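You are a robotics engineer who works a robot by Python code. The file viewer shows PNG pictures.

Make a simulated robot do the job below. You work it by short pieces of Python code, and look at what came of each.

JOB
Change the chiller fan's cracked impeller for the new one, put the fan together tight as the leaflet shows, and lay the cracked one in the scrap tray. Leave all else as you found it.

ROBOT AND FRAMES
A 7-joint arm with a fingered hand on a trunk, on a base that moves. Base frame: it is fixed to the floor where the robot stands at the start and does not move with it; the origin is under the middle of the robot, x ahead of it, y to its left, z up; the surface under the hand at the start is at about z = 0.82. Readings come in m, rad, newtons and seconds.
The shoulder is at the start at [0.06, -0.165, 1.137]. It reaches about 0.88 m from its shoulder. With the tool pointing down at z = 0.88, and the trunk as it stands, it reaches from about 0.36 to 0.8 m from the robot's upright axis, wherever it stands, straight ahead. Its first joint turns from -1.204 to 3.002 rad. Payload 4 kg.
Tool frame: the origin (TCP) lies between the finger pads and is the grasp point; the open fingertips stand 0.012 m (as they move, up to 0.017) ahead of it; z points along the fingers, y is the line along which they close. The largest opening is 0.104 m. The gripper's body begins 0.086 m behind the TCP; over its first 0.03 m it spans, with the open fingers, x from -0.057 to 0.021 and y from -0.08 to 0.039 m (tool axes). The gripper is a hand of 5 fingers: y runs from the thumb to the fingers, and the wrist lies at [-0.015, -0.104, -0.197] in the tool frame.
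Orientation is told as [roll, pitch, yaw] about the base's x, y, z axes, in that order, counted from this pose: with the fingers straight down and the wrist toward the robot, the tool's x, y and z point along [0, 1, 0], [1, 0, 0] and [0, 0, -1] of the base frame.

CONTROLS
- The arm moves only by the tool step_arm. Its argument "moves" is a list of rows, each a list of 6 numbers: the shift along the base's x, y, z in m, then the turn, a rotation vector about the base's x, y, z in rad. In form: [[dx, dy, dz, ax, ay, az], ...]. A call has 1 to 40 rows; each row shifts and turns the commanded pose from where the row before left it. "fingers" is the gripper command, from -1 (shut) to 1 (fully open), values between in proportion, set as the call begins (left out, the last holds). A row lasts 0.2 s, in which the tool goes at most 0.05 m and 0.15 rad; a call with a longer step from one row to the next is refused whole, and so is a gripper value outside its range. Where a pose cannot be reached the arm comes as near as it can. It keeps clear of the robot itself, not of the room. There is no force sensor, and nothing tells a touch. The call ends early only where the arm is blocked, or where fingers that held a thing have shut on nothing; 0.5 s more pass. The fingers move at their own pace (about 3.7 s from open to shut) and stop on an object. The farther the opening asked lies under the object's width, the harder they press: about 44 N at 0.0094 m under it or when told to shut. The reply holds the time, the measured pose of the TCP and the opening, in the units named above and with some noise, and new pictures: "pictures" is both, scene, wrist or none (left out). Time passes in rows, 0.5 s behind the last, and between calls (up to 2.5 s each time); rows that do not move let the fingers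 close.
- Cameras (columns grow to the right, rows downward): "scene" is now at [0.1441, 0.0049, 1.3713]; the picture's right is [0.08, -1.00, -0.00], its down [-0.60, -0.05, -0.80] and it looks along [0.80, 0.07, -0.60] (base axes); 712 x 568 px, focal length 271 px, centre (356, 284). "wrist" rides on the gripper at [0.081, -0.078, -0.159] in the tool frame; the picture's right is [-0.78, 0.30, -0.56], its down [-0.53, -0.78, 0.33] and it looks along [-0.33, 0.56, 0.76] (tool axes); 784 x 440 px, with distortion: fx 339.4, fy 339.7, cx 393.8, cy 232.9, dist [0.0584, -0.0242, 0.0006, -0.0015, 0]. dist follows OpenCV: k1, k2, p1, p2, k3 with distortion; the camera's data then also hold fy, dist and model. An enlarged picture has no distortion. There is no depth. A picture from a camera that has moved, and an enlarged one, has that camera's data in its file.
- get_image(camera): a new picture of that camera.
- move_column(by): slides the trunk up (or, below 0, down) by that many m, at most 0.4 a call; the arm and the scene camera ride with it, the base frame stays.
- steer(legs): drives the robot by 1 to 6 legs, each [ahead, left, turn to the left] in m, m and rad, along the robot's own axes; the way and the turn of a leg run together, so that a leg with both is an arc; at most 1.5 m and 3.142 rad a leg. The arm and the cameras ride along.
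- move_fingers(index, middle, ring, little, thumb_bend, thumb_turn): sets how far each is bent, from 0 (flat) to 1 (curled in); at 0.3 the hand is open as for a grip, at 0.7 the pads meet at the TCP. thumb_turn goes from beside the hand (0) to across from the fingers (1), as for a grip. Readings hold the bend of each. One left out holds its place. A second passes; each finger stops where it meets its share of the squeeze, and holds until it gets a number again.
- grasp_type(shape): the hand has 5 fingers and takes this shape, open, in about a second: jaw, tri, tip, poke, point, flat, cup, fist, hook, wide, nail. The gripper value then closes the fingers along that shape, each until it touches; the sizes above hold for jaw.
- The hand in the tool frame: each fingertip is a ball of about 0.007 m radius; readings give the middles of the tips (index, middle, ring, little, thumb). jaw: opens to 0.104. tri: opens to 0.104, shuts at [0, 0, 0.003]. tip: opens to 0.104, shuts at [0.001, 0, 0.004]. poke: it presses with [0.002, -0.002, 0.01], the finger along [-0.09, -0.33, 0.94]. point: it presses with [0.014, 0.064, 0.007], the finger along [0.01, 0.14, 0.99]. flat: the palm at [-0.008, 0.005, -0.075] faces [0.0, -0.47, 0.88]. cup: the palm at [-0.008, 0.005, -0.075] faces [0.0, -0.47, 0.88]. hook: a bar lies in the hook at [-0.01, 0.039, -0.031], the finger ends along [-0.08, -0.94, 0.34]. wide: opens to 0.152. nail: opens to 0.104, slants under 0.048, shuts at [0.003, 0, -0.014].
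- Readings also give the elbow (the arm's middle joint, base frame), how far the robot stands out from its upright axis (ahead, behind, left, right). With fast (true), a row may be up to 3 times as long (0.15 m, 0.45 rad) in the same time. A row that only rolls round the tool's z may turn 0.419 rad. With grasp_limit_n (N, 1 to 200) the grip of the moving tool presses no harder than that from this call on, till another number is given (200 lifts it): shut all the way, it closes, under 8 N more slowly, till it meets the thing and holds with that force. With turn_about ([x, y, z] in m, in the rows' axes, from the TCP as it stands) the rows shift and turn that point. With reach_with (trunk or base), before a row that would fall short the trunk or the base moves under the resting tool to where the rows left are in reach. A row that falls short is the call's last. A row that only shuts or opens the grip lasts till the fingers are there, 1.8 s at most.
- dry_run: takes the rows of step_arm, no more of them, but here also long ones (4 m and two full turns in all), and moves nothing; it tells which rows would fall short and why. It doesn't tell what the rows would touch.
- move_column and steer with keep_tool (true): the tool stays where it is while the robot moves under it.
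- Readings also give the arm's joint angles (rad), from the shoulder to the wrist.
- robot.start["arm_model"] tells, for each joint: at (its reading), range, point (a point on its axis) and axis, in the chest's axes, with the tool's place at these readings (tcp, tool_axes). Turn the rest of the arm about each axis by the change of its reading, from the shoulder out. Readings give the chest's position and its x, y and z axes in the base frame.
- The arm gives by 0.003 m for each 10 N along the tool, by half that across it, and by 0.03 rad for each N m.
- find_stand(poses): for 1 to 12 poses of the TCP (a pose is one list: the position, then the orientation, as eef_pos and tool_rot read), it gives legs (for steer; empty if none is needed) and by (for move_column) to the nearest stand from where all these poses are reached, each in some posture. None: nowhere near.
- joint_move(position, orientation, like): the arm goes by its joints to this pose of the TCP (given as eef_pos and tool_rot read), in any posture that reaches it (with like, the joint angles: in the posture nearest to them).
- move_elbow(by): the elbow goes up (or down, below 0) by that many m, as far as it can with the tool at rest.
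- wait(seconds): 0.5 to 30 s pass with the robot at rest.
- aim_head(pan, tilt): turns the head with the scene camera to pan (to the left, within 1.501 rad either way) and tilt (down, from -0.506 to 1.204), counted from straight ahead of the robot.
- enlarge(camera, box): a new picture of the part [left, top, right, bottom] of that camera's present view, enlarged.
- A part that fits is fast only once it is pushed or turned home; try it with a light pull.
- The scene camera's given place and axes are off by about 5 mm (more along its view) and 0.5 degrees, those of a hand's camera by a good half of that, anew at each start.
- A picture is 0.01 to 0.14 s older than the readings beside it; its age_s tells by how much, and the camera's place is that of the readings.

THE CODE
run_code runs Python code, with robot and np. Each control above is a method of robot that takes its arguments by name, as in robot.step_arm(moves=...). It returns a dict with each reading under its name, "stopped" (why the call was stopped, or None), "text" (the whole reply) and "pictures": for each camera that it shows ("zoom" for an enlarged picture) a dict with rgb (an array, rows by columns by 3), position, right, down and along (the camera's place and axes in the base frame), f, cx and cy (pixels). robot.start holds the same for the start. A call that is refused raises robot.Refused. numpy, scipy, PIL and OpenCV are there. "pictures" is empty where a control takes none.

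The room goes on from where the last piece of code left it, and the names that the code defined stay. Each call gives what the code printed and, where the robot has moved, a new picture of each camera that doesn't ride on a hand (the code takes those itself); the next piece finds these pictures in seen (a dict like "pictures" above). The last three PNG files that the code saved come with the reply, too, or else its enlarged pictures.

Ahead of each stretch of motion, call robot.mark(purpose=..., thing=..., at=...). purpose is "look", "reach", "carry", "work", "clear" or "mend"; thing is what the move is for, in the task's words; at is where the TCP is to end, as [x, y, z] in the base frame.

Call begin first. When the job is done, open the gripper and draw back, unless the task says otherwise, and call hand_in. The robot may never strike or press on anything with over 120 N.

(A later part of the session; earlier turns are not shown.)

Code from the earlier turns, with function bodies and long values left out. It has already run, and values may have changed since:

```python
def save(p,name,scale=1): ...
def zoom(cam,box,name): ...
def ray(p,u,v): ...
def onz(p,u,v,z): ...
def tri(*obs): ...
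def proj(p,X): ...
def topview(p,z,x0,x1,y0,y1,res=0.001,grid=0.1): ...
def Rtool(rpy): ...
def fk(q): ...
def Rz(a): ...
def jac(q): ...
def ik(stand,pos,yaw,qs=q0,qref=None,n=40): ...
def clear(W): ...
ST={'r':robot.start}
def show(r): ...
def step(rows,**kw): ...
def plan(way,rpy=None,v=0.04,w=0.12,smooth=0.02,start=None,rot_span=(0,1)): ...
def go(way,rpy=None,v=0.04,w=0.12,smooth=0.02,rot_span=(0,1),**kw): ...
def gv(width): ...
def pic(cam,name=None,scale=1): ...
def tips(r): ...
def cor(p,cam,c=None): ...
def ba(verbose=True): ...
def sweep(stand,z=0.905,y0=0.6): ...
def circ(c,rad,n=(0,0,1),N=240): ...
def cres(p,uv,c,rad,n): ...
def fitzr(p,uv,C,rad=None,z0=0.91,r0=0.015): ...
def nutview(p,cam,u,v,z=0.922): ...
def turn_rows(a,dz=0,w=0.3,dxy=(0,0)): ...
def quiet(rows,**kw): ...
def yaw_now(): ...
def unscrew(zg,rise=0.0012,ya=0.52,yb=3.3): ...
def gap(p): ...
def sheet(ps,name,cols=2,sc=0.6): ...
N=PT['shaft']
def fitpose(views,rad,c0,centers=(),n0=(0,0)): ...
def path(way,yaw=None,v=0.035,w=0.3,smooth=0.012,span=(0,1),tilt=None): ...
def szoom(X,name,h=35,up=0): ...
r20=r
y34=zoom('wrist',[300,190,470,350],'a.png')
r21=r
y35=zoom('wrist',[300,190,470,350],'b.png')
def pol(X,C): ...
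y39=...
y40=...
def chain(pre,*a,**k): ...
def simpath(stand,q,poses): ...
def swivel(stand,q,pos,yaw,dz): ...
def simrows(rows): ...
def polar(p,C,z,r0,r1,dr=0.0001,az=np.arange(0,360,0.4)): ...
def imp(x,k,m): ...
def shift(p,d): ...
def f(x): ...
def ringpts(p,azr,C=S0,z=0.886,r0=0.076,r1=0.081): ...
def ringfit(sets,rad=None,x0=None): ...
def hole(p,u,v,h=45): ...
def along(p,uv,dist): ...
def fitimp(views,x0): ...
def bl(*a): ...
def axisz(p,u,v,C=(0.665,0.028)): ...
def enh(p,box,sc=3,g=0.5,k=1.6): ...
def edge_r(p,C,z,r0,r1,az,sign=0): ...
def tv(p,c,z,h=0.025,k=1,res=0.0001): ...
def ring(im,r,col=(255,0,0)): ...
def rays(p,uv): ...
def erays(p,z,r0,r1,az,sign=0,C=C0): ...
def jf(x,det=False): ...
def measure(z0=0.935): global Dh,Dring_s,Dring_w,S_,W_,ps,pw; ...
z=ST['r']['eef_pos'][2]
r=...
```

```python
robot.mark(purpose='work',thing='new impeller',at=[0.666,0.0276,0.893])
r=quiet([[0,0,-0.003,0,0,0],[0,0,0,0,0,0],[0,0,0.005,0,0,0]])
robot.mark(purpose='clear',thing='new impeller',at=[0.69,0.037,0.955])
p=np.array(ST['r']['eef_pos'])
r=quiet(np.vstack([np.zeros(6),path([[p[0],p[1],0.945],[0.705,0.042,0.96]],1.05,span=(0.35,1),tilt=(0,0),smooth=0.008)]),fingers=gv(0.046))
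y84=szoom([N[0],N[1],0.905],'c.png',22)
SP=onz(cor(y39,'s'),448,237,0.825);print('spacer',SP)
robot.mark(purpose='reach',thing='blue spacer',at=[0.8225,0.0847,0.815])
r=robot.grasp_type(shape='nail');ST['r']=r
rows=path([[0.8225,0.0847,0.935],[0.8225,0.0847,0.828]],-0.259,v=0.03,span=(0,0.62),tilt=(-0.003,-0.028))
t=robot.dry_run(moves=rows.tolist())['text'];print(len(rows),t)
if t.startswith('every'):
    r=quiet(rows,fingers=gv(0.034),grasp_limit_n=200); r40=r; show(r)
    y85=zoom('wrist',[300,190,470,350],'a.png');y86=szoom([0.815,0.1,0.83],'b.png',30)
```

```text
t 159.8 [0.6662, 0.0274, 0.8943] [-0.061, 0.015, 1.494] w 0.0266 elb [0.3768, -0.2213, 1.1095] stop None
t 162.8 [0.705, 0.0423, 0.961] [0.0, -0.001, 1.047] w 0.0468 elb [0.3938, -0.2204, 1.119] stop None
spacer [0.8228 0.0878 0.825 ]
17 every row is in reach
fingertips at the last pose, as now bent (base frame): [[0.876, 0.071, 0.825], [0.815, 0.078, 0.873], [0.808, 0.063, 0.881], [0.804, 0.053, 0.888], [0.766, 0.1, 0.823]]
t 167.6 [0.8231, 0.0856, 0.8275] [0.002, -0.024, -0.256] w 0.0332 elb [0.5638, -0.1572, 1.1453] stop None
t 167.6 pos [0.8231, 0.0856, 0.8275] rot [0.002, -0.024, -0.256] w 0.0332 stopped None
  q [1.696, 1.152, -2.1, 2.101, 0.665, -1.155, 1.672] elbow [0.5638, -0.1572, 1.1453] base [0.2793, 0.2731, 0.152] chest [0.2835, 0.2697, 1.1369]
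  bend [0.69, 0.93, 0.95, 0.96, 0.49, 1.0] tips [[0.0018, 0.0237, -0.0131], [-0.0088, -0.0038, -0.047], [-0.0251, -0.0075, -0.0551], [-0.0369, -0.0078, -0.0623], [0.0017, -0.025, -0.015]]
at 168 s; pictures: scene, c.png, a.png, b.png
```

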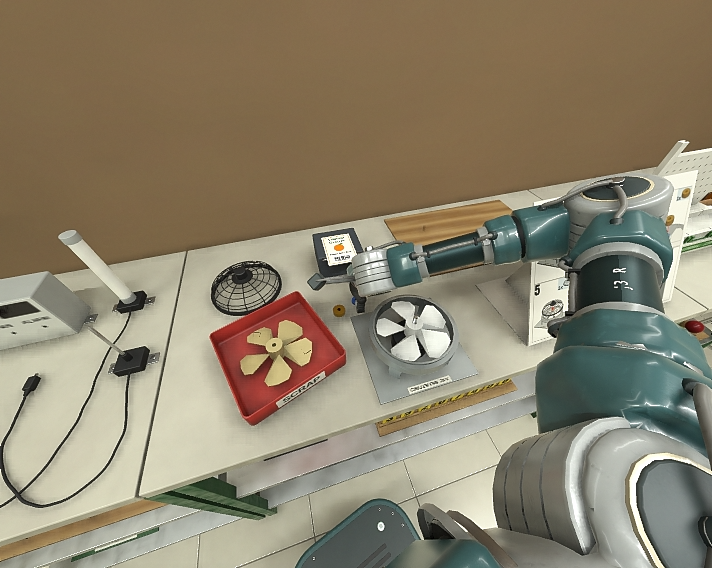

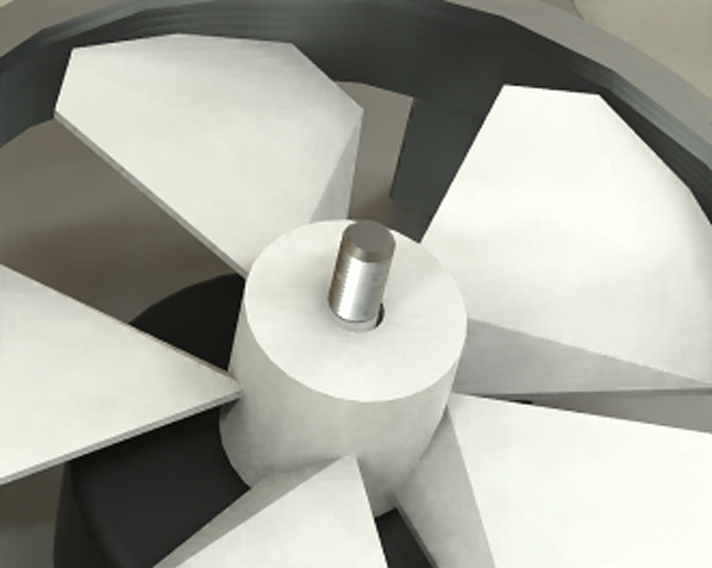

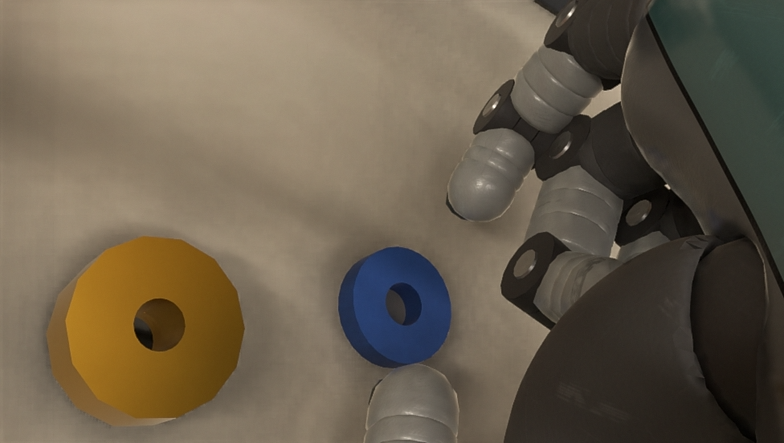

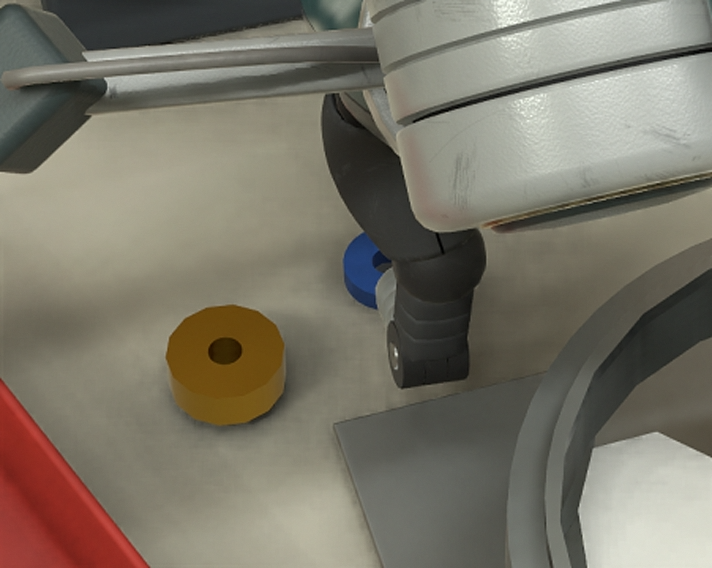

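```python
pw=cor(y85,'w');Xs=onz(pw,404,304,0.8245);Xr=onz(cor(y35,'w'),430.5,290,0.8245);Xh=onz(cor(y34,'w'),426.5,292,0.8245)
print(Xs-r40['eef_pos'],Xr-r21['eef_pos'],Xh-r20['eef_pos'],(tips(r40)[0]+tips(r40)[4])/2-r40['eef_pos'])
d=(Xs-r40['eef_pos'])-((Xr-r21['eef_pos'])+(Xh-r20['eef_pos']))/2;print(d)
assert np.hypot(*d[:2])<0.004
r=quiet([[d[0]/2,d[1]/2,-0.004,0,0,0],[d[0]/2,d[1]/2,-0.006,0,0,0],[0,0,-0.0035,0,0,0],[0,0,-0.002,0,0,0]])
y87=zoom('wrist',[300,190,470,350],'a.png')
r=quiet([[0]*6],fingers=-1,grasp_limit_n=5);show(r)
y88=zoom('wrist',[365,250,445,340],'b.png')
robot.mark(purpose='carry',thing='blue spacer',at=[0.668,0.027,0.897])
r=quiet([[0,0,0.005,0,0,0],[0,0,0.008,0,0,0]]);show(r)
y89=zoom('wrist',[365,250,445,340],'c.png')
```

```text
[ 0.0008  0.0022 -0.003 ] [0.0034 0.0024 0.0096] [0.0015 0.0011 0.0074] [-0.0005  0.0019  0.014 ]
[-0.0016  0.0004 -0.0115]
t 168.6 [0.8215, 0.0845, 0.8135] [0.002, -0.024, -0.256] w 0.0332 elb [0.57, -0.154, 1.1426] stop None
t 170.1 [0.8214, 0.0853, 0.8142] [0.006, -0.026, -0.255] w 0.0169 elb [0.57, -0.154, 1.1426] stop None
t 170.1 pos [0.8214, 0.0853, 0.8142] rot [0.006, -0.026, -0.255] w 0.0169 stopped None
  q [1.67, 1.138, -2.122, 2.084, 0.625, -1.133, 1.71] elbow [0.57, -0.154, 1.1426] base [0.2793, 0.2731, 0.152] chest [0.2835, 0.2696, 1.1389]
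  bend [0.73, 0.96, 0.98, 0.99, 0.5, 1.0] tips [[0.0025, 0.0144, -0.0129], [-0.0086, -0.0042, -0.0519], [-0.0246, -0.0068, -0.0597], [-0.0361, -0.0075, -0.0665], [0.0015, -0.0173, -0.0149]]
t 170.9 [0.8199, 0.0853, 0.8246] [0.003, -0.024, -0.254] w 0.0163 elb [0.5642, -0.1552, 1.1459] stop None
t 170.9 pos [0.8199, 0.0853, 0.8246] rot [0.003, -0.024, -0.254] w 0.0163 stopped None
  q [1.689, 1.152, -2.11, 2.101, 0.649, -1.148, 1.686] elbow [0.5642, -0.1552, 1.1459] base [0.2793, 0.2731, 0.152] chest [0.2841, 0.2693, 1.1388]
  bend [0.73, 1.0, 1.0, 1.0, 0.5, 1.0] tips [[0.0025, 0.0144, -0.0129], [-0.0084, -0.0028, -0.0569], [-0.0248, -0.0058, -0.0635], [-0.0369, -0.0057, -0.0685], [0.0032, -0.0181, -0.0133]]
at 171 s; pictures: scene, a.png, b.png, c.png
```

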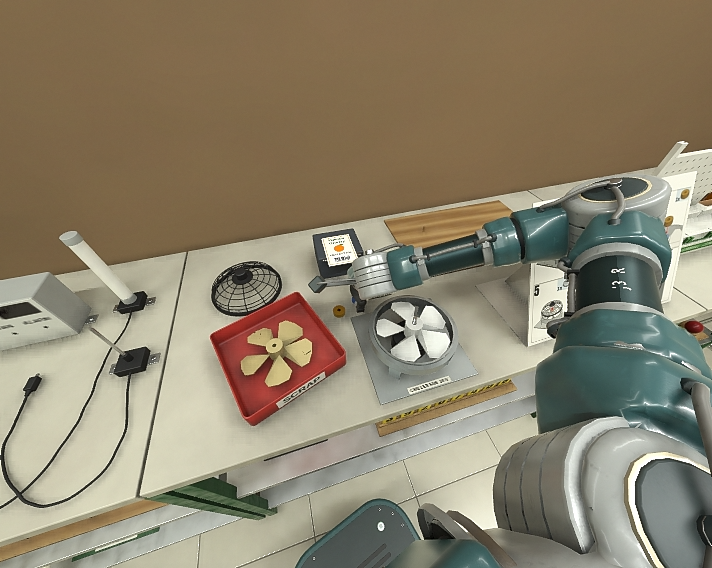

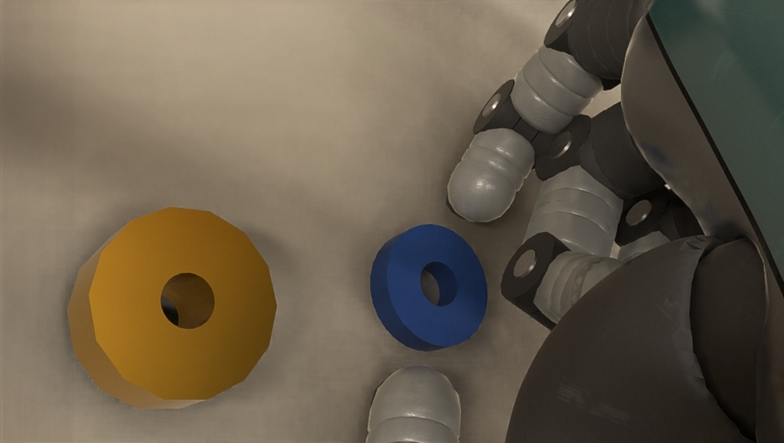

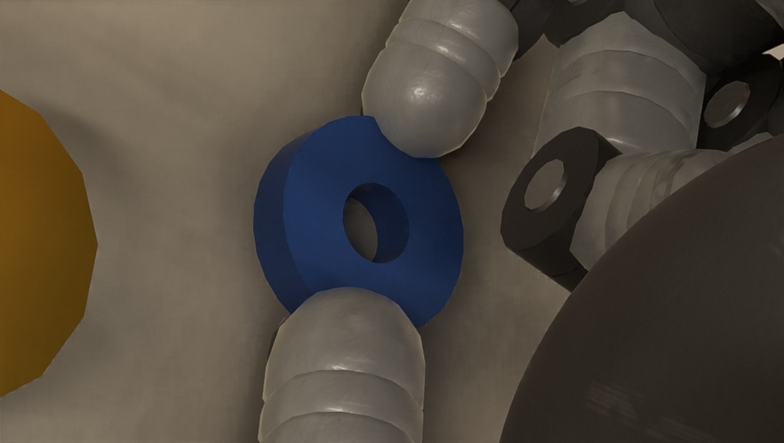

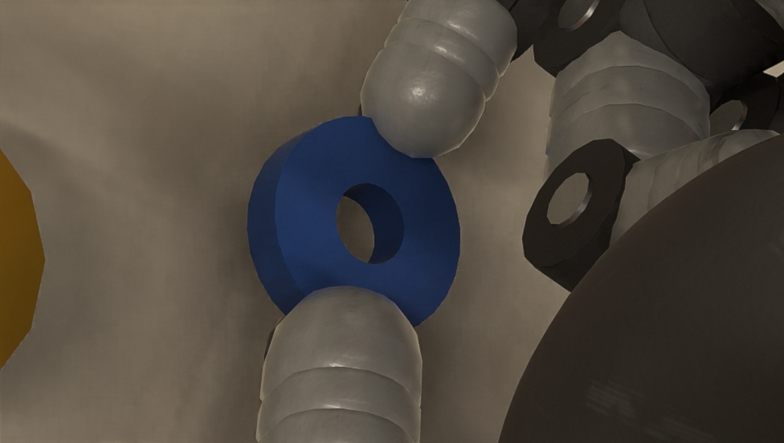

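```python
p=np.array(ST['r']['eef_pos'])
rows=path([[p[0],p[1],0.935],[0.668,0.0262,0.948],[0.668,0.0262,0.926]],0.95,v=0.028,span=(0.3,0.95),smooth=0.008)
t=robot.dry_run(moves=rows.tolist())['text'];print(len(rows),t)
if t.startswith('every'):
    r=quiet(rows); r41=r; show(r)
    y90=zoom('wrist',[365,250,445,340],'a.png');y91=szoom([N[0],N[1],0.915],'b.png',16)
```

```text
16 every row is in reach
fingertips at the last pose, as now bent (base frame): [[0.675, 0.04, 0.939], [0.674, 0.017, 0.982], [0.686, 0.006, 0.989], [0.695, -0.002, 0.994], [0.656, 0.013, 0.939]]
t 174.6 [0.6687, 0.0259, 0.9239] [0.001, -0.026, 0.948] w 0.0164 elb [0.3349, -0.2144, 1.0888] stop None
t 174.6 pos [0.6687, 0.0259, 0.9239] rot [0.001, -0.026, 0.948] w 0.0164 stopped None
  q [2.032, 1.915, -1.995, 2.276, 1.749, -1.066, -0.466] elbow [0.3349, -0.2144, 1.0888] base [0.2793, 0.2731, 0.152] chest [0.2819, 0.2692, 1.1386]
  bend [0.73, 1.0, 1.0, 1.0, 0.5, 1.0] tips [[0.0025, 0.0144, -0.0129], [-0.0084, -0.0028, -0.0569], [-0.0248, -0.0058, -0.0635], [-0.0369, -0.0057, -0.0685], [0.0014, -0.0176, -0.0154]]
at 175 s; pictures: scene, a.png, b.png
```

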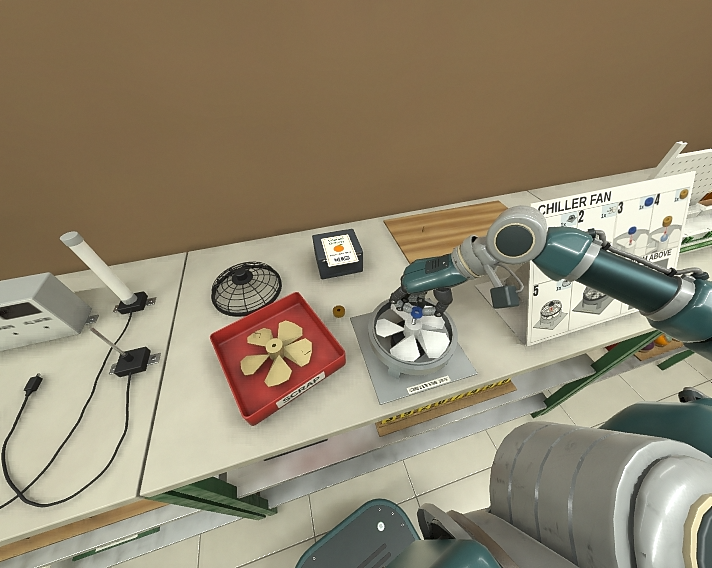

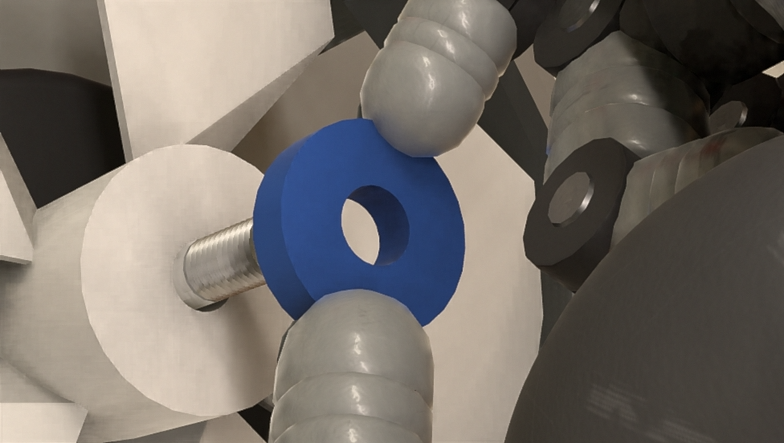

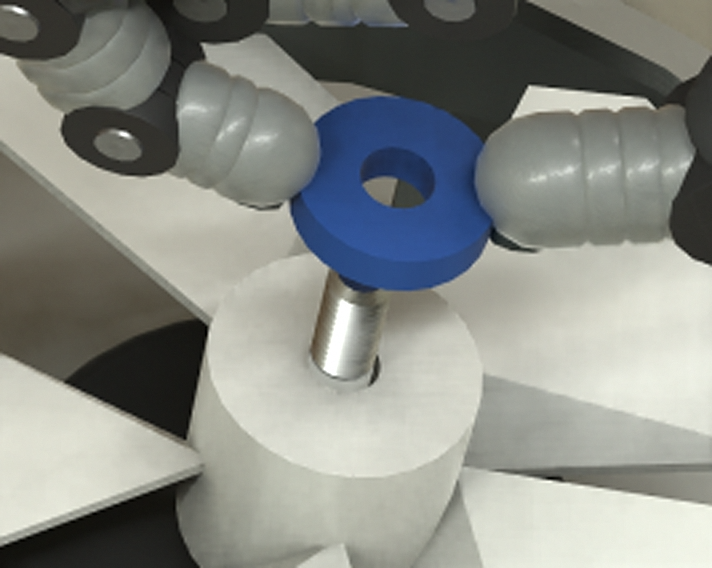

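```python
def axis_from(views):
    A=[];b=[]
    for p,uv in views:
        for u,v in uv:
            o,d=ray(p,u,v);n=np.array([-d[1],d[0]])/np.hypot(*d[:2]);A.append(n);b.append(n@o[:2])
    A=np.array(A);b=np.array(b);x=np.linalg.lstsq(A,b,rcond=None)[0];return x,((A@x-b)*1000).round(2)
pw,ps=cor(y90,'w'),cor(y91,'s')
ax,e=axis_from([(pw,[(192,241),(252,218),(215,302),(265,284)]),(ps,[(311,350),(328,275),(376,365),(389,300)])]);print(ax,e)
X,e=tri((pw,376,225),(ps,397.5,177.5));Hh,e2=tri((pw,204,275),(ps,344,363));print(X,e,'hub',Hh,e2)
x,e=fitpose([(pw,[(281,205),(291,163),(315,131),(358,119),(452,185),(465,240),(455,288),(428,323),(289,257),(310,297)]),(ps,[(318,120),(355,101),(395,96),(440,106),(480,139),(303,205),(345,247),(410,262),(460,251),(487,226)])],0.012,X,[(pw,376,225),(ps,397.5,177.5)]);print(x,e)
print('offset of bottom mm',(X[:2]-0.0057*x[3:5]-ax)*1000,'over tip',(X[2]-0.0057-Hh[2]-0.0185)*1000)
```

```text
[0.6652 0.0272] [-3.92 -3.65  4.11  4.12 -4.15 -4.19  3.94  3.56]
[0.666  0.0252 0.9357] [0.0004, 0.0004] hub [0.6657 0.0269 0.8991] [0.0004, 0.0004]
[ 0.6661  0.0253  0.9355 -0.0391  0.0464] 0.6818835109134845
offset of bottom mm [ 1.0391 -2.2816] over tip 12.39999999999993
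at 175 s; pictures: none, as the robot has not moved
```

```python
print(axis_from([(pw,[(376,225)]),(ps,[(397.5,177.5)])]))
r=quiet(np.outer([0.5,0.5],[-0.0011,0.0023,-0.008,0.03,0.026,0])); r42=r
y92=zoom('wrist',[365,250,445,340],'a.png');y93=szoom([N[0],N[1],0.915],'b.png',16)
```

```text
(array([0.6659, 0.0251]), array([ 0., -0.]))
t 175.2 [0.6667, 0.0271, 0.917] [0.04, -0.037, 0.948] w 0.0164 elb [0.3349, -0.2144, 1.0888] stop None
at 175 s; pictures: scene, a.png, b.png
```

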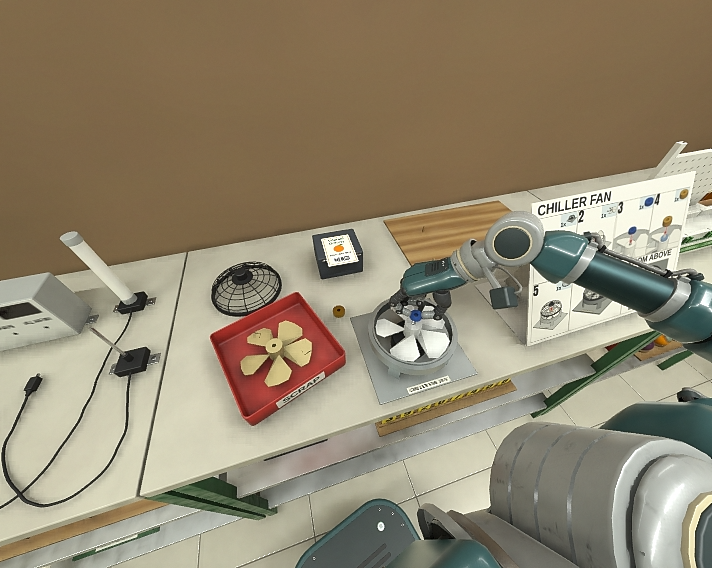

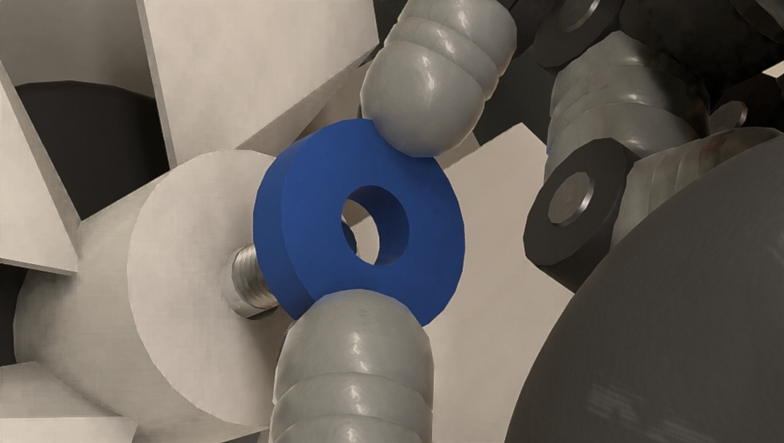

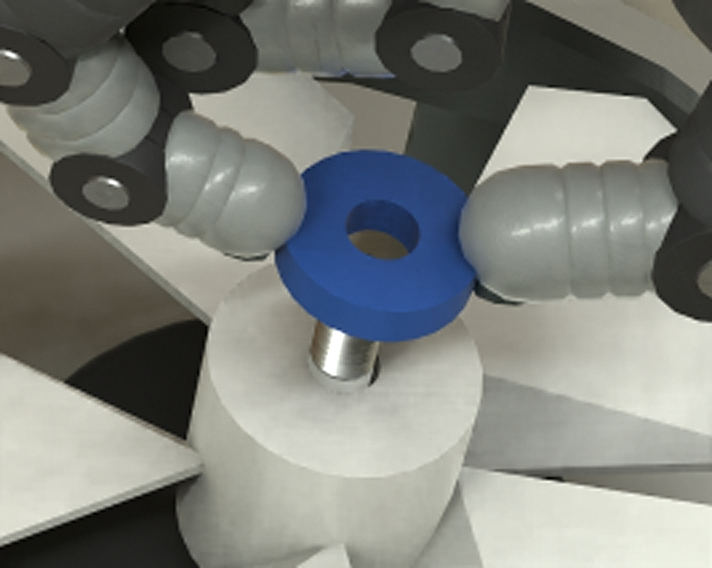

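```python
pw,ps=cor(y92,'w'),cor(y93,'s')
ax,e=axis_from([(pw,[(243,247),(254,243),(262,309),(277,304)]),(ps,[(311,350),(317,323),(376,365),(380,345)])]);print(ax,e)
X,e=axis_from([(pw,[(376,225)]),(ps,[(382.5,229)])]);d=ax-X;print(X,d*1000)
if np.hypot(*d)<0.002:
    r=quiet([[d[0],d[1],-0.001,0,0,0],[0,0,-0.002,0,0,0],[0,0,-0.002,0,0,0],[0,0,-0.0015,0,0,0]]); r43=r
    y94=zoom('wrist',[365,250,445,340],'a.png');y95=szoom([N[0],N[1],0.915],'b.png',16)
```

```text
[0.6648 0.0275] [-3.71 -3.58  3.89  4.02 -4.2  -4.23  3.88  3.76]
[0.6641 0.0271] [0.6713 0.4193]
t 176.5 [0.6682, 0.0296, 0.9097] [0.04, -0.037, 0.948] w 0.0164 elb [0.3355, -0.214, 1.0895] stop None
at 176 s; pictures: scene, a.png, b.png
```

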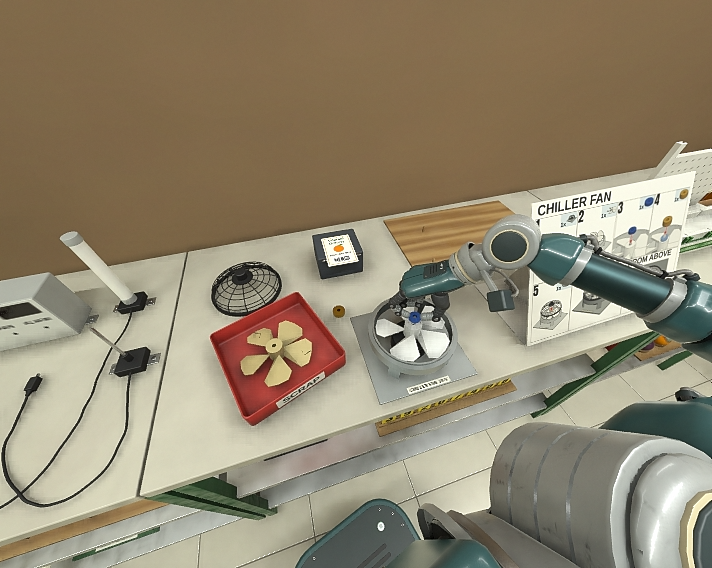

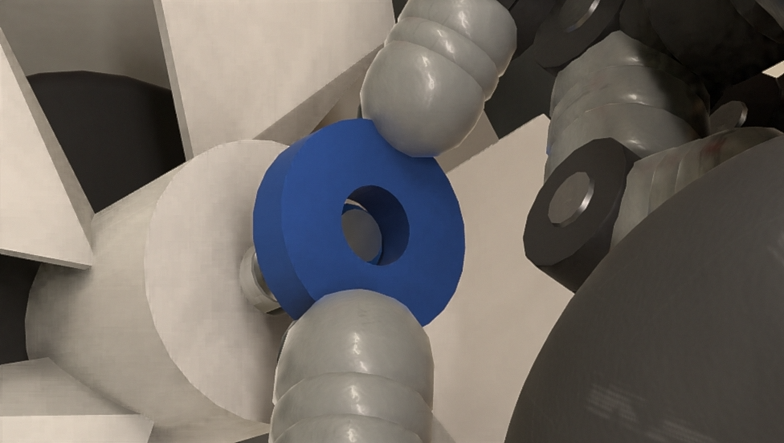

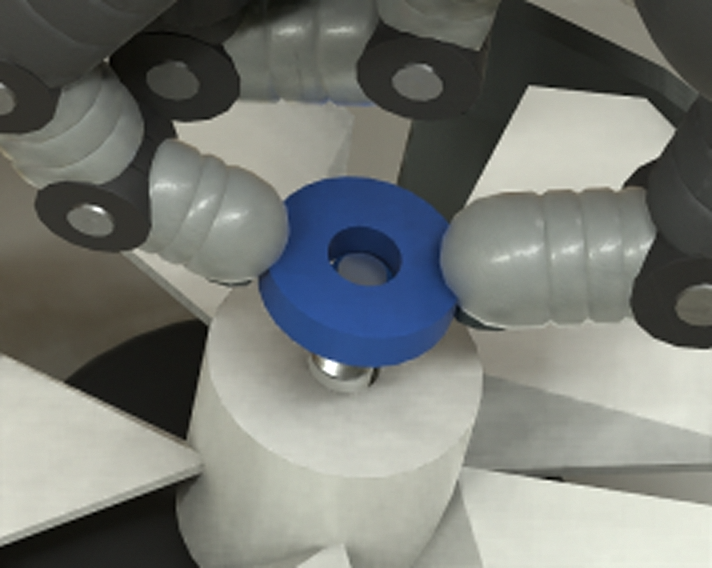

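```python
r=quiet([[-0.0002,-0.0003,-0.003,0,0,0],[0,0,-0.005,0,0,0],[0,0,-0.004,0,0,0]]); r44=r
y96=zoom('wrist',[375,265,425,325],'a.png');y97=szoom([N[0],N[1],0.908],'b.png',16)
```

```text
t 177.3 [0.6667, 0.0268, 0.897] [0.038, -0.037, 0.947] w 0.0164 elb [0.3336, -0.2139, 1.0905] stop None
at 177 s; pictures: scene, a.png, b.png
```

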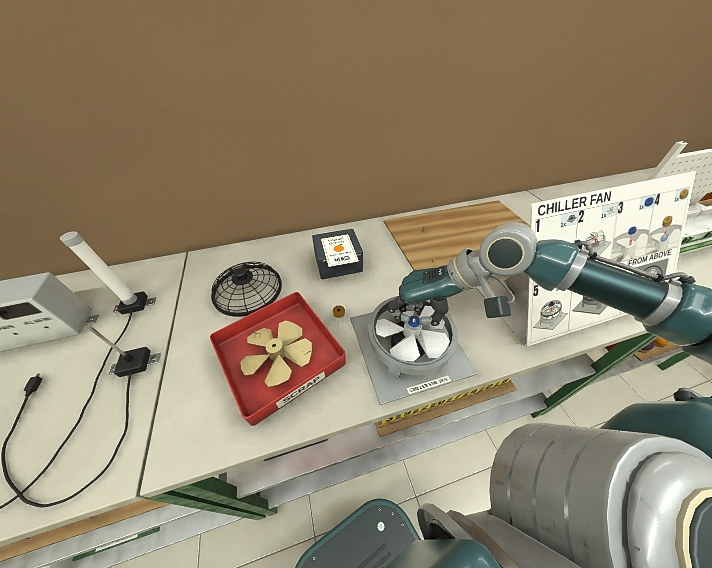

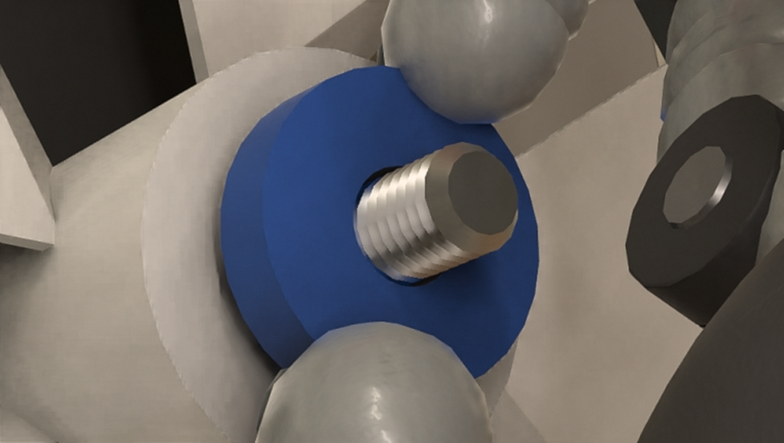

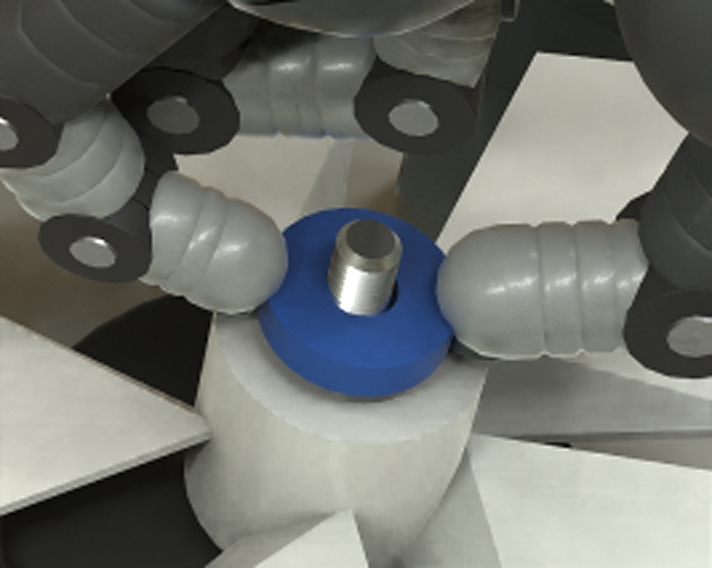

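```python
r=quiet([[0.0001,0.0002,-0.0015,0,0,0],[0,0,-0.002,0,0,0],[0,0,-0.0015,0,0,0]]); r45=r
y98=zoom('wrist',[365,250,445,340],'a.png');y99=szoom([N[0],N[1],0.908],'b.png',16)
```

```text
t 178.1 [0.6679, 0.0278, 0.8938] [0.037, -0.039, 0.948] w 0.0164 elb [0.3332, -0.2186, 1.092] stop None
at 178 s; pictures: scene, a.png, b.png
```

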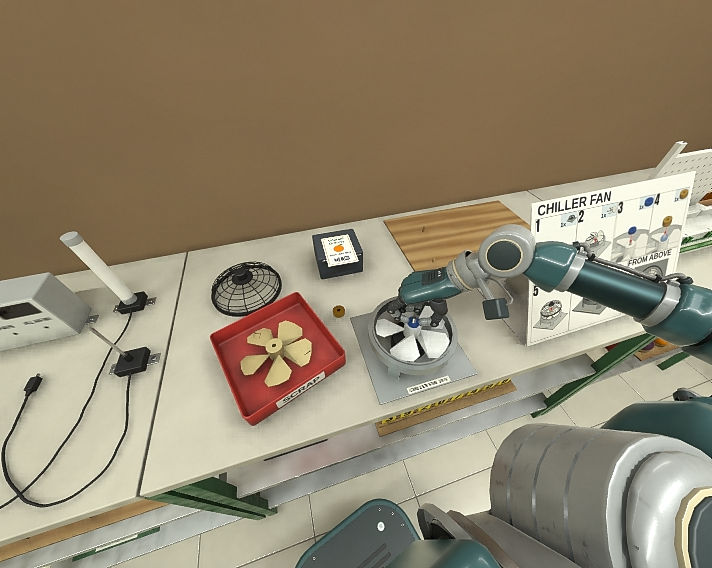

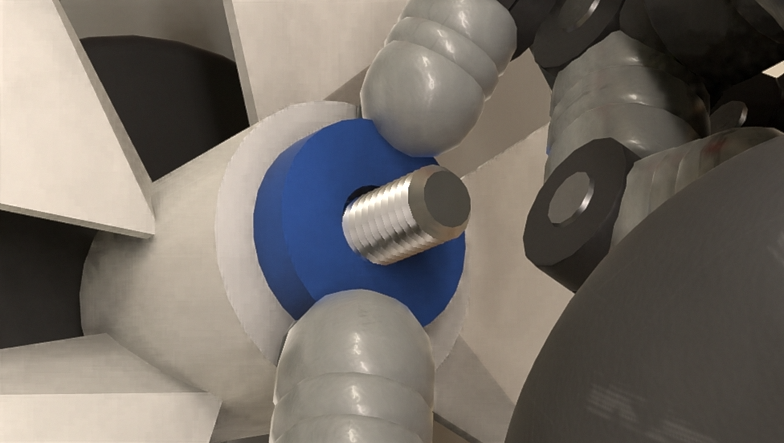

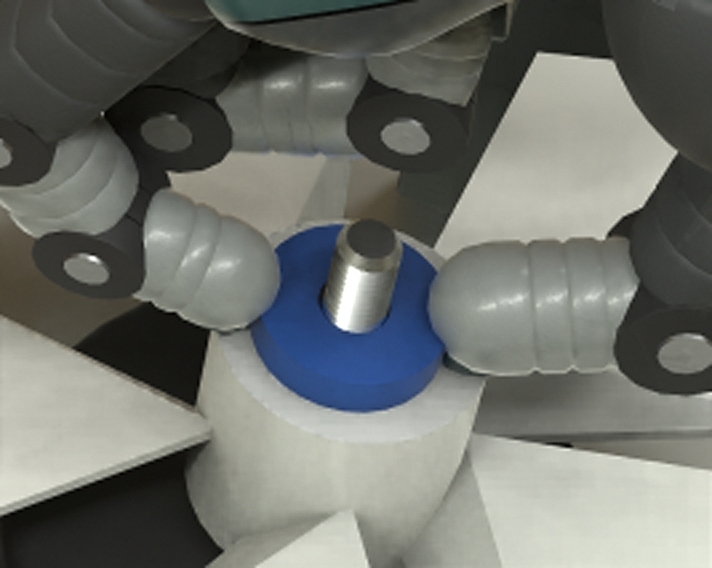

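```python
robot.mark(purpose='clear',thing='blue spacer',at=[0.69,0.046,0.95])
p=np.array(ST['r']['eef_pos'])
r=quiet(np.vstack([np.zeros(6),path([[p[0],p[1],0.938],[0.70,0.054,0.955]],0.8,span=(0.4,1),tilt=(0,0),smooth=0.008)]),fingers=gv(0.036))
y100=szoom([N[0],N[1],0.905],'c.png',18)
robot.mark(purpose='reach',thing='brass nut',at=[0.805,0.14,0.8315])
r=robot.grasp_type(shape='tri');ST['r']=r
rows=path([[0.805,0.14,0.935],[0.805,0.14,0.848]],0.3,v=0.025,span=(0,0.62),tilt=(0,0))
t=robot.dry_run(moves=rows.tolist())['text'];print(len(rows),t)
if t.startswith('every'):
    r=quiet(rows,fingers=gv(0.040),grasp_limit_n=200); r46=r; show(r)
    y101=zoom('wrist',[320,230,450,370],'a.png');y102=szoom([0.805,0.14,0.84],'b.png',22)
```

```text
t 180.4 [0.7011, 0.0542, 0.9558] [0.008, 0.003, 0.799] w 0.0359 elb [0.3864, -0.2186, 1.1124] stop None
12 every row is in reach
fingertips at the last pose, as now bent (base frame): [[0.857, 0.165, 0.843], [0.858, 0.148, 0.842], [0.805, 0.115, 0.901], [0.806, 0.103, 0.908], [0.747, 0.124, 0.844]]
t 184.2 [0.8035, 0.141, 0.8462] [-0.003, -0.001, 0.3] w 0.0397 elb [0.5576, -0.162, 1.1531] stop None
t 184.2 pos [0.8035, 0.141, 0.8462] rot [-0.003, -0.001, 0.3] w 0.0397 stopped None
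  q [1.744, 1.182, -2.087, 2.136, 0.81, -0.864, 1.136] elbow [0.5576, -0.162, 1.1531] base [0.2793, 0.2731, 0.152] chest [0.2846, 0.2694, 1.1381]
  bend [0.54, 0.54, 0.95, 0.96, 0.55, 1.0] tips [[0.0095, 0.0281, 0.0035], [-0.009, 0.0266, 0.0032], [-0.0258, -0.0071, -0.055], [-0.0361, -0.0074, -0.0621], [0.0005, -0.0284, 0.0033]]
at 184 s; pictures: scene, c.png, a.png, b.png
```

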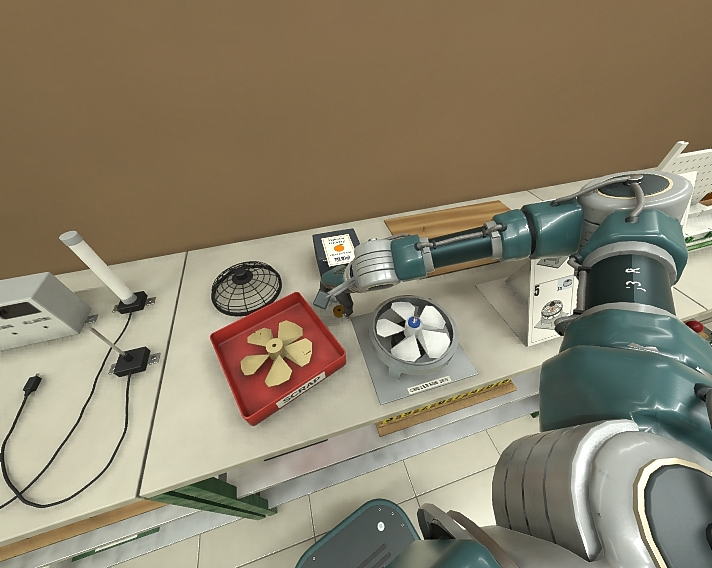

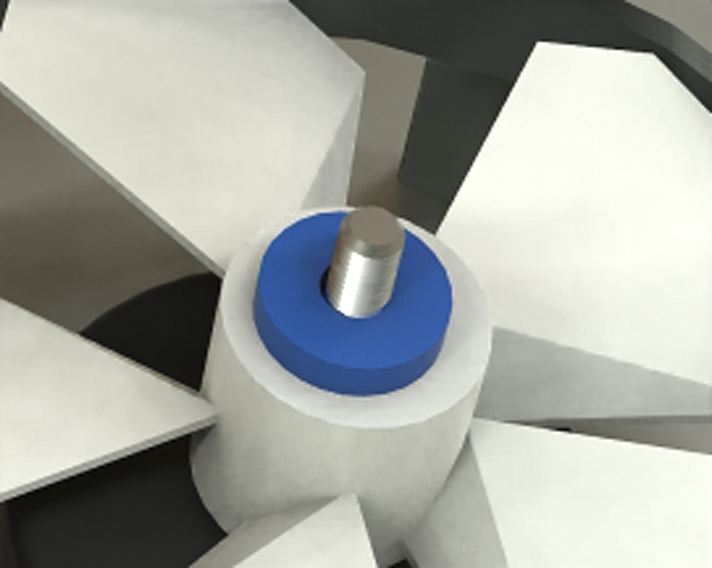

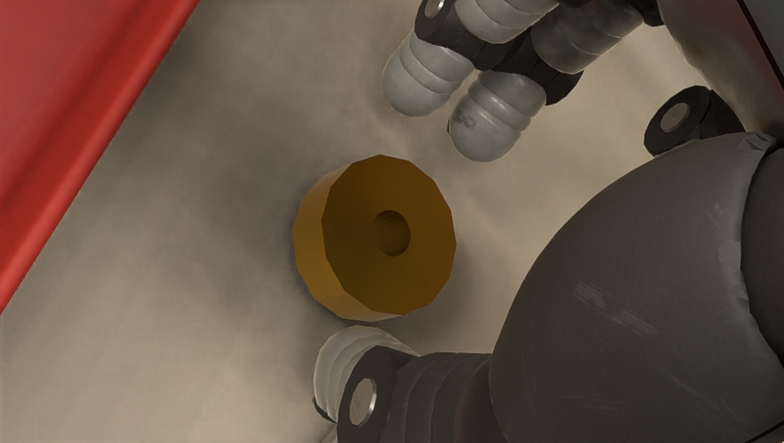

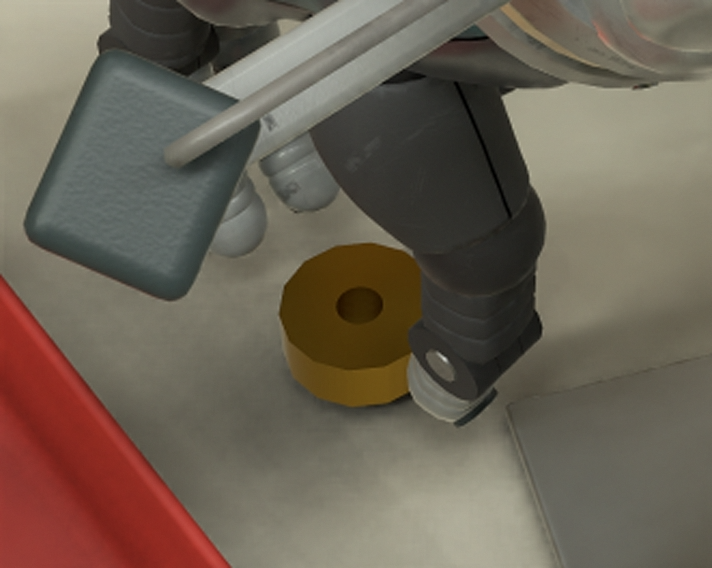

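```python
pw=cor(y101,'w')
x,e=fitpose([(pw,[(380,155),(410,160),(436,182),(452,212),(457,245),(450,280),(431,305),(403,316),(372,310),(345,288),(326,255),(321,220),(330,187),(351,163)])],0.015,[0.805,0.14,0.834],[(pw,391,233)]);print(x,e)
Xn=onz(pw,391,233,0.833);P=np.array(r46['eef_pos']);d=Xn-P;print(Xn,d)
assert np.hypot(*d[:2])<0.004
dz=0.8315-P[2]-0.0005
r=quiet([[d[0]/2,d[1]/2,dz*0.3,0,0,0],[d[0]/2,d[1]/2,dz*0.45,0,0,0],[0,0,dz*0.25,0,0,0]])
y103=zoom('wrist',[355,268,425,328],'a.png')
r=quiet([[0]*6],fingers=-1,grasp_limit_n=10);show(r)
y104=zoom('wrist',[355,268,425,328],'b.png')
robot.mark(purpose='carry',thing='brass nut',at=[0.665,0.028,0.925])
r=quiet([[0,0,0.006,0,0,0],[0,0,0.012,0,0,0]]);r47=r
y105=zoom('wrist',[355,268,425,328],'c.png')
```

```text
[0.8051 0.1409 0.8361 0.0238 0.0066] 0.2385418797369275
[0.8067 0.14   0.833 ] [ 0.0032 -0.001  -0.0132]
t 185.1 [0.8077, 0.1384, 0.8333] [-0.003, -0.003, 0.3] w 0.04 elb [0.562, -0.1591, 1.1486] stop None
t 187.0 [0.8072, 0.1383, 0.8333] [-0.001, -0.001, 0.3] w 0.0198 elb [0.562, -0.1591, 1.1486] stop None
t 187.0 pos [0.8072, 0.1383, 0.8333] rot [-0.001, -0.001, 0.3] w 0.0198 stopped None
  q [1.705, 1.169, -2.089, 2.108, 0.775, -0.836, 1.152] elbow [0.562, -0.1591, 1.1486] base [0.2793, 0.2731, 0.152] chest [0.2826, 0.27, 1.1377]
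  bend [0.64, 0.65, 0.99, 1.0, 0.6, 1.0] tips [[0.0092, 0.0145, 0.0032], [-0.0093, 0.0144, 0.0044], [-0.0253, -0.0071, -0.0615], [-0.0356, -0.0079, -0.0663], [-0.0004, -0.0211, 0.0031]]
t 187.9 [0.8069, 0.1403, 0.8485] [-0.003, -0.001, 0.3] w 0.0189 elb [0.552, -0.1609, 1.1529] stop None
at 188 s; pictures: scene, a.png, b.png, c.png
```

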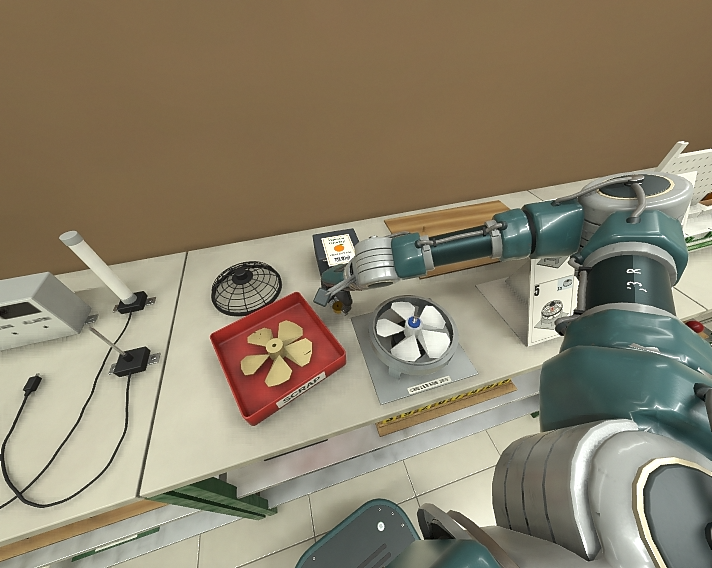

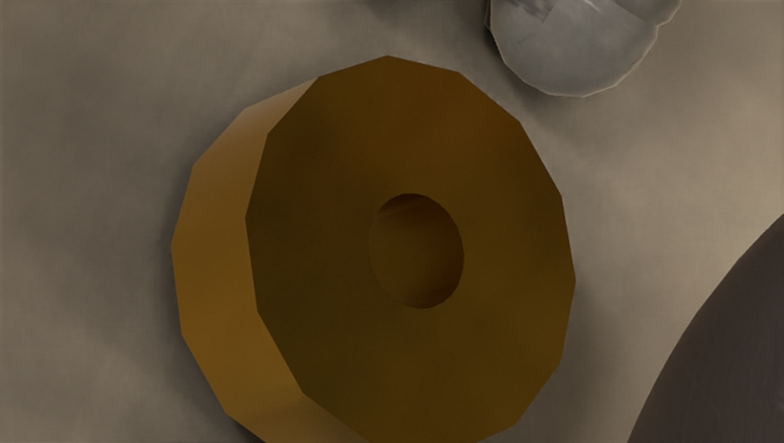

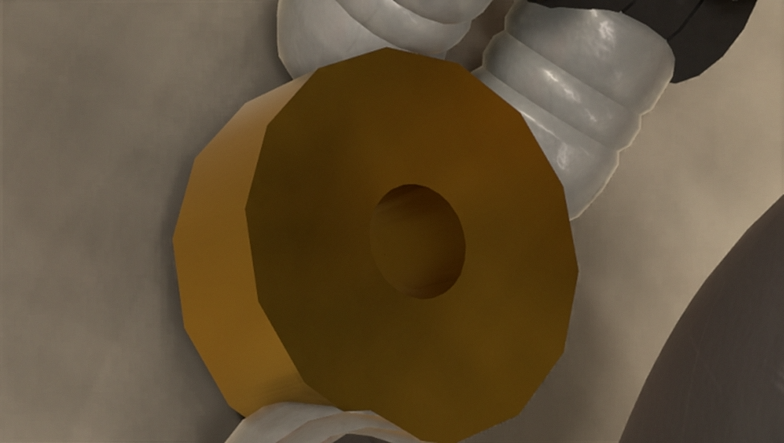

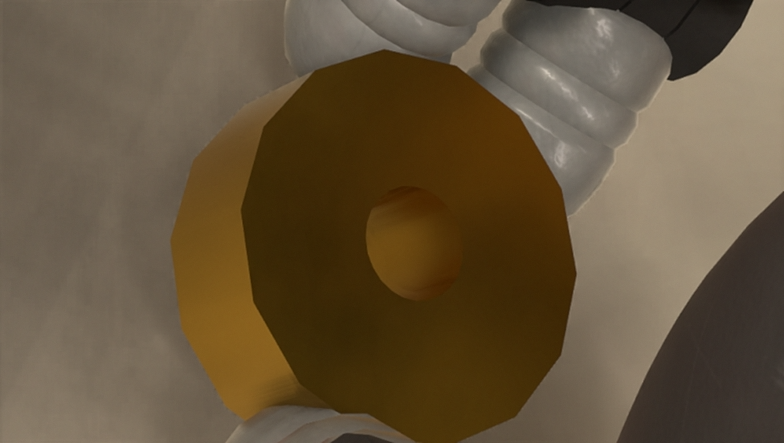

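```python
pw=cor(y105,'w')
x,e=fitpose([(pw,[(384,49),(456,66),(519,115),(562,191),(577,274),(561,354),(516,416),(300,384),(253,301),(241,210),(263,127),(315,70)])],0.015,r47['eef_pos'],[(pw,414,243)])
Rt=Rtool(r47['tool_rot']);OFF=(x[:3]-r47['eef_pos'])@Rt;NT=np.array([x[3],x[4],1])@Rt;print(x,e,OFF,NT)
T=np.array([0.6652,0.0278,0.941])-Rtool([0,0,3.27])@np.array([OFF[0],OFF[1],0]);print(T)
p=np.array(ST['r']['eef_pos'])
rows=chain([[0,0,0.016,0,0,0],[0,0,0.02,0,0,0.05],[0,0,0.018,0,0,0.1]],[[p[0]-0.005,p[1]-0.004,0.945],[T[0],T[1],0.958],T],3.27-0.15,v=0.028,span=(0,0.97),smooth=0.008)
t=robot.dry_run(moves=rows.tolist())['text'];c=simrows(rows);print(len(rows),t,c.round(3))
```

```text
[0.8061 0.1408 0.8512 0.0018 0.0262] 0.04126029616663418 [ 0.0007 -0.0006 -0.0027] [ 0.0215  0.0105 -1.0001]
[0.6645 0.0284 0.941 ]
26 every row is in reach
fingertips at the last pose, as now bent (base frame): [[0.65, 0.017, 0.937], [0.65, 0.035, 0.937], [0.666, 0.054, 1.006], [0.666, 0.066, 1.011], [0.686, 0.031, 0.938]] [0.166 0.171 0.174 0.174 0.174 0.173 0.17  0.167 0.163 0.159 0.155 0.151
 0.149 0.147 0.147 0.147 0.149 0.15  0.152 0.155 0.158 0.162 0.165 0.167
 0.166 0.165]
at 188 s; pictures: scene
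```

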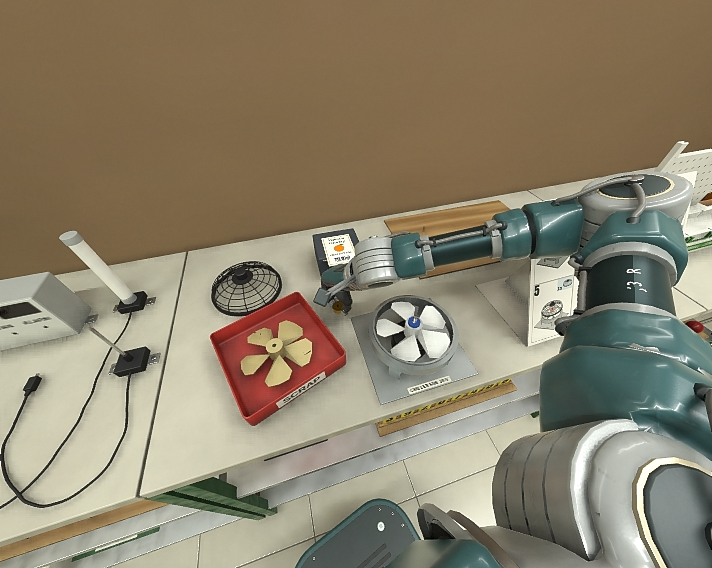

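```python
r=quiet(rows); r48=r; show(r)
y106=zoom('wrist',[330,262,425,342],'a.png');y107=szoom([N[0],N[1],0.92],'b.png',18)
```

```text
t 193.7 [0.6658, 0.027, 0.9407] [-0.005, -0.002, -3.017] w 0.0175 elb [0.5423, -0.1712, 1.17] stop None
t 193.7 pos [0.6658, 0.027, 0.9407] rot [-0.005, -0.002, -3.017] w 0.0175 stopped None
  q [1.869, 1.225, -1.92, 1.951, 2.087, -1.943, -2.344] elbow [0.5423, -0.1712, 1.17] base [0.2793, 0.2731, 0.152] chest [0.2837, 0.2692, 1.1366]
  bend [0.63, 0.65, 1.0, 1.0, 0.61, 1.0] tips [[0.0092, 0.0145, 0.0032], [-0.0089, 0.0143, 0.0041], [-0.0248, -0.0045, -0.066], [-0.0364, -0.0048, -0.0707], [-0.0011, -0.022, 0.0029]]
at 194 s; pictures: scene, a.png, b.png
```

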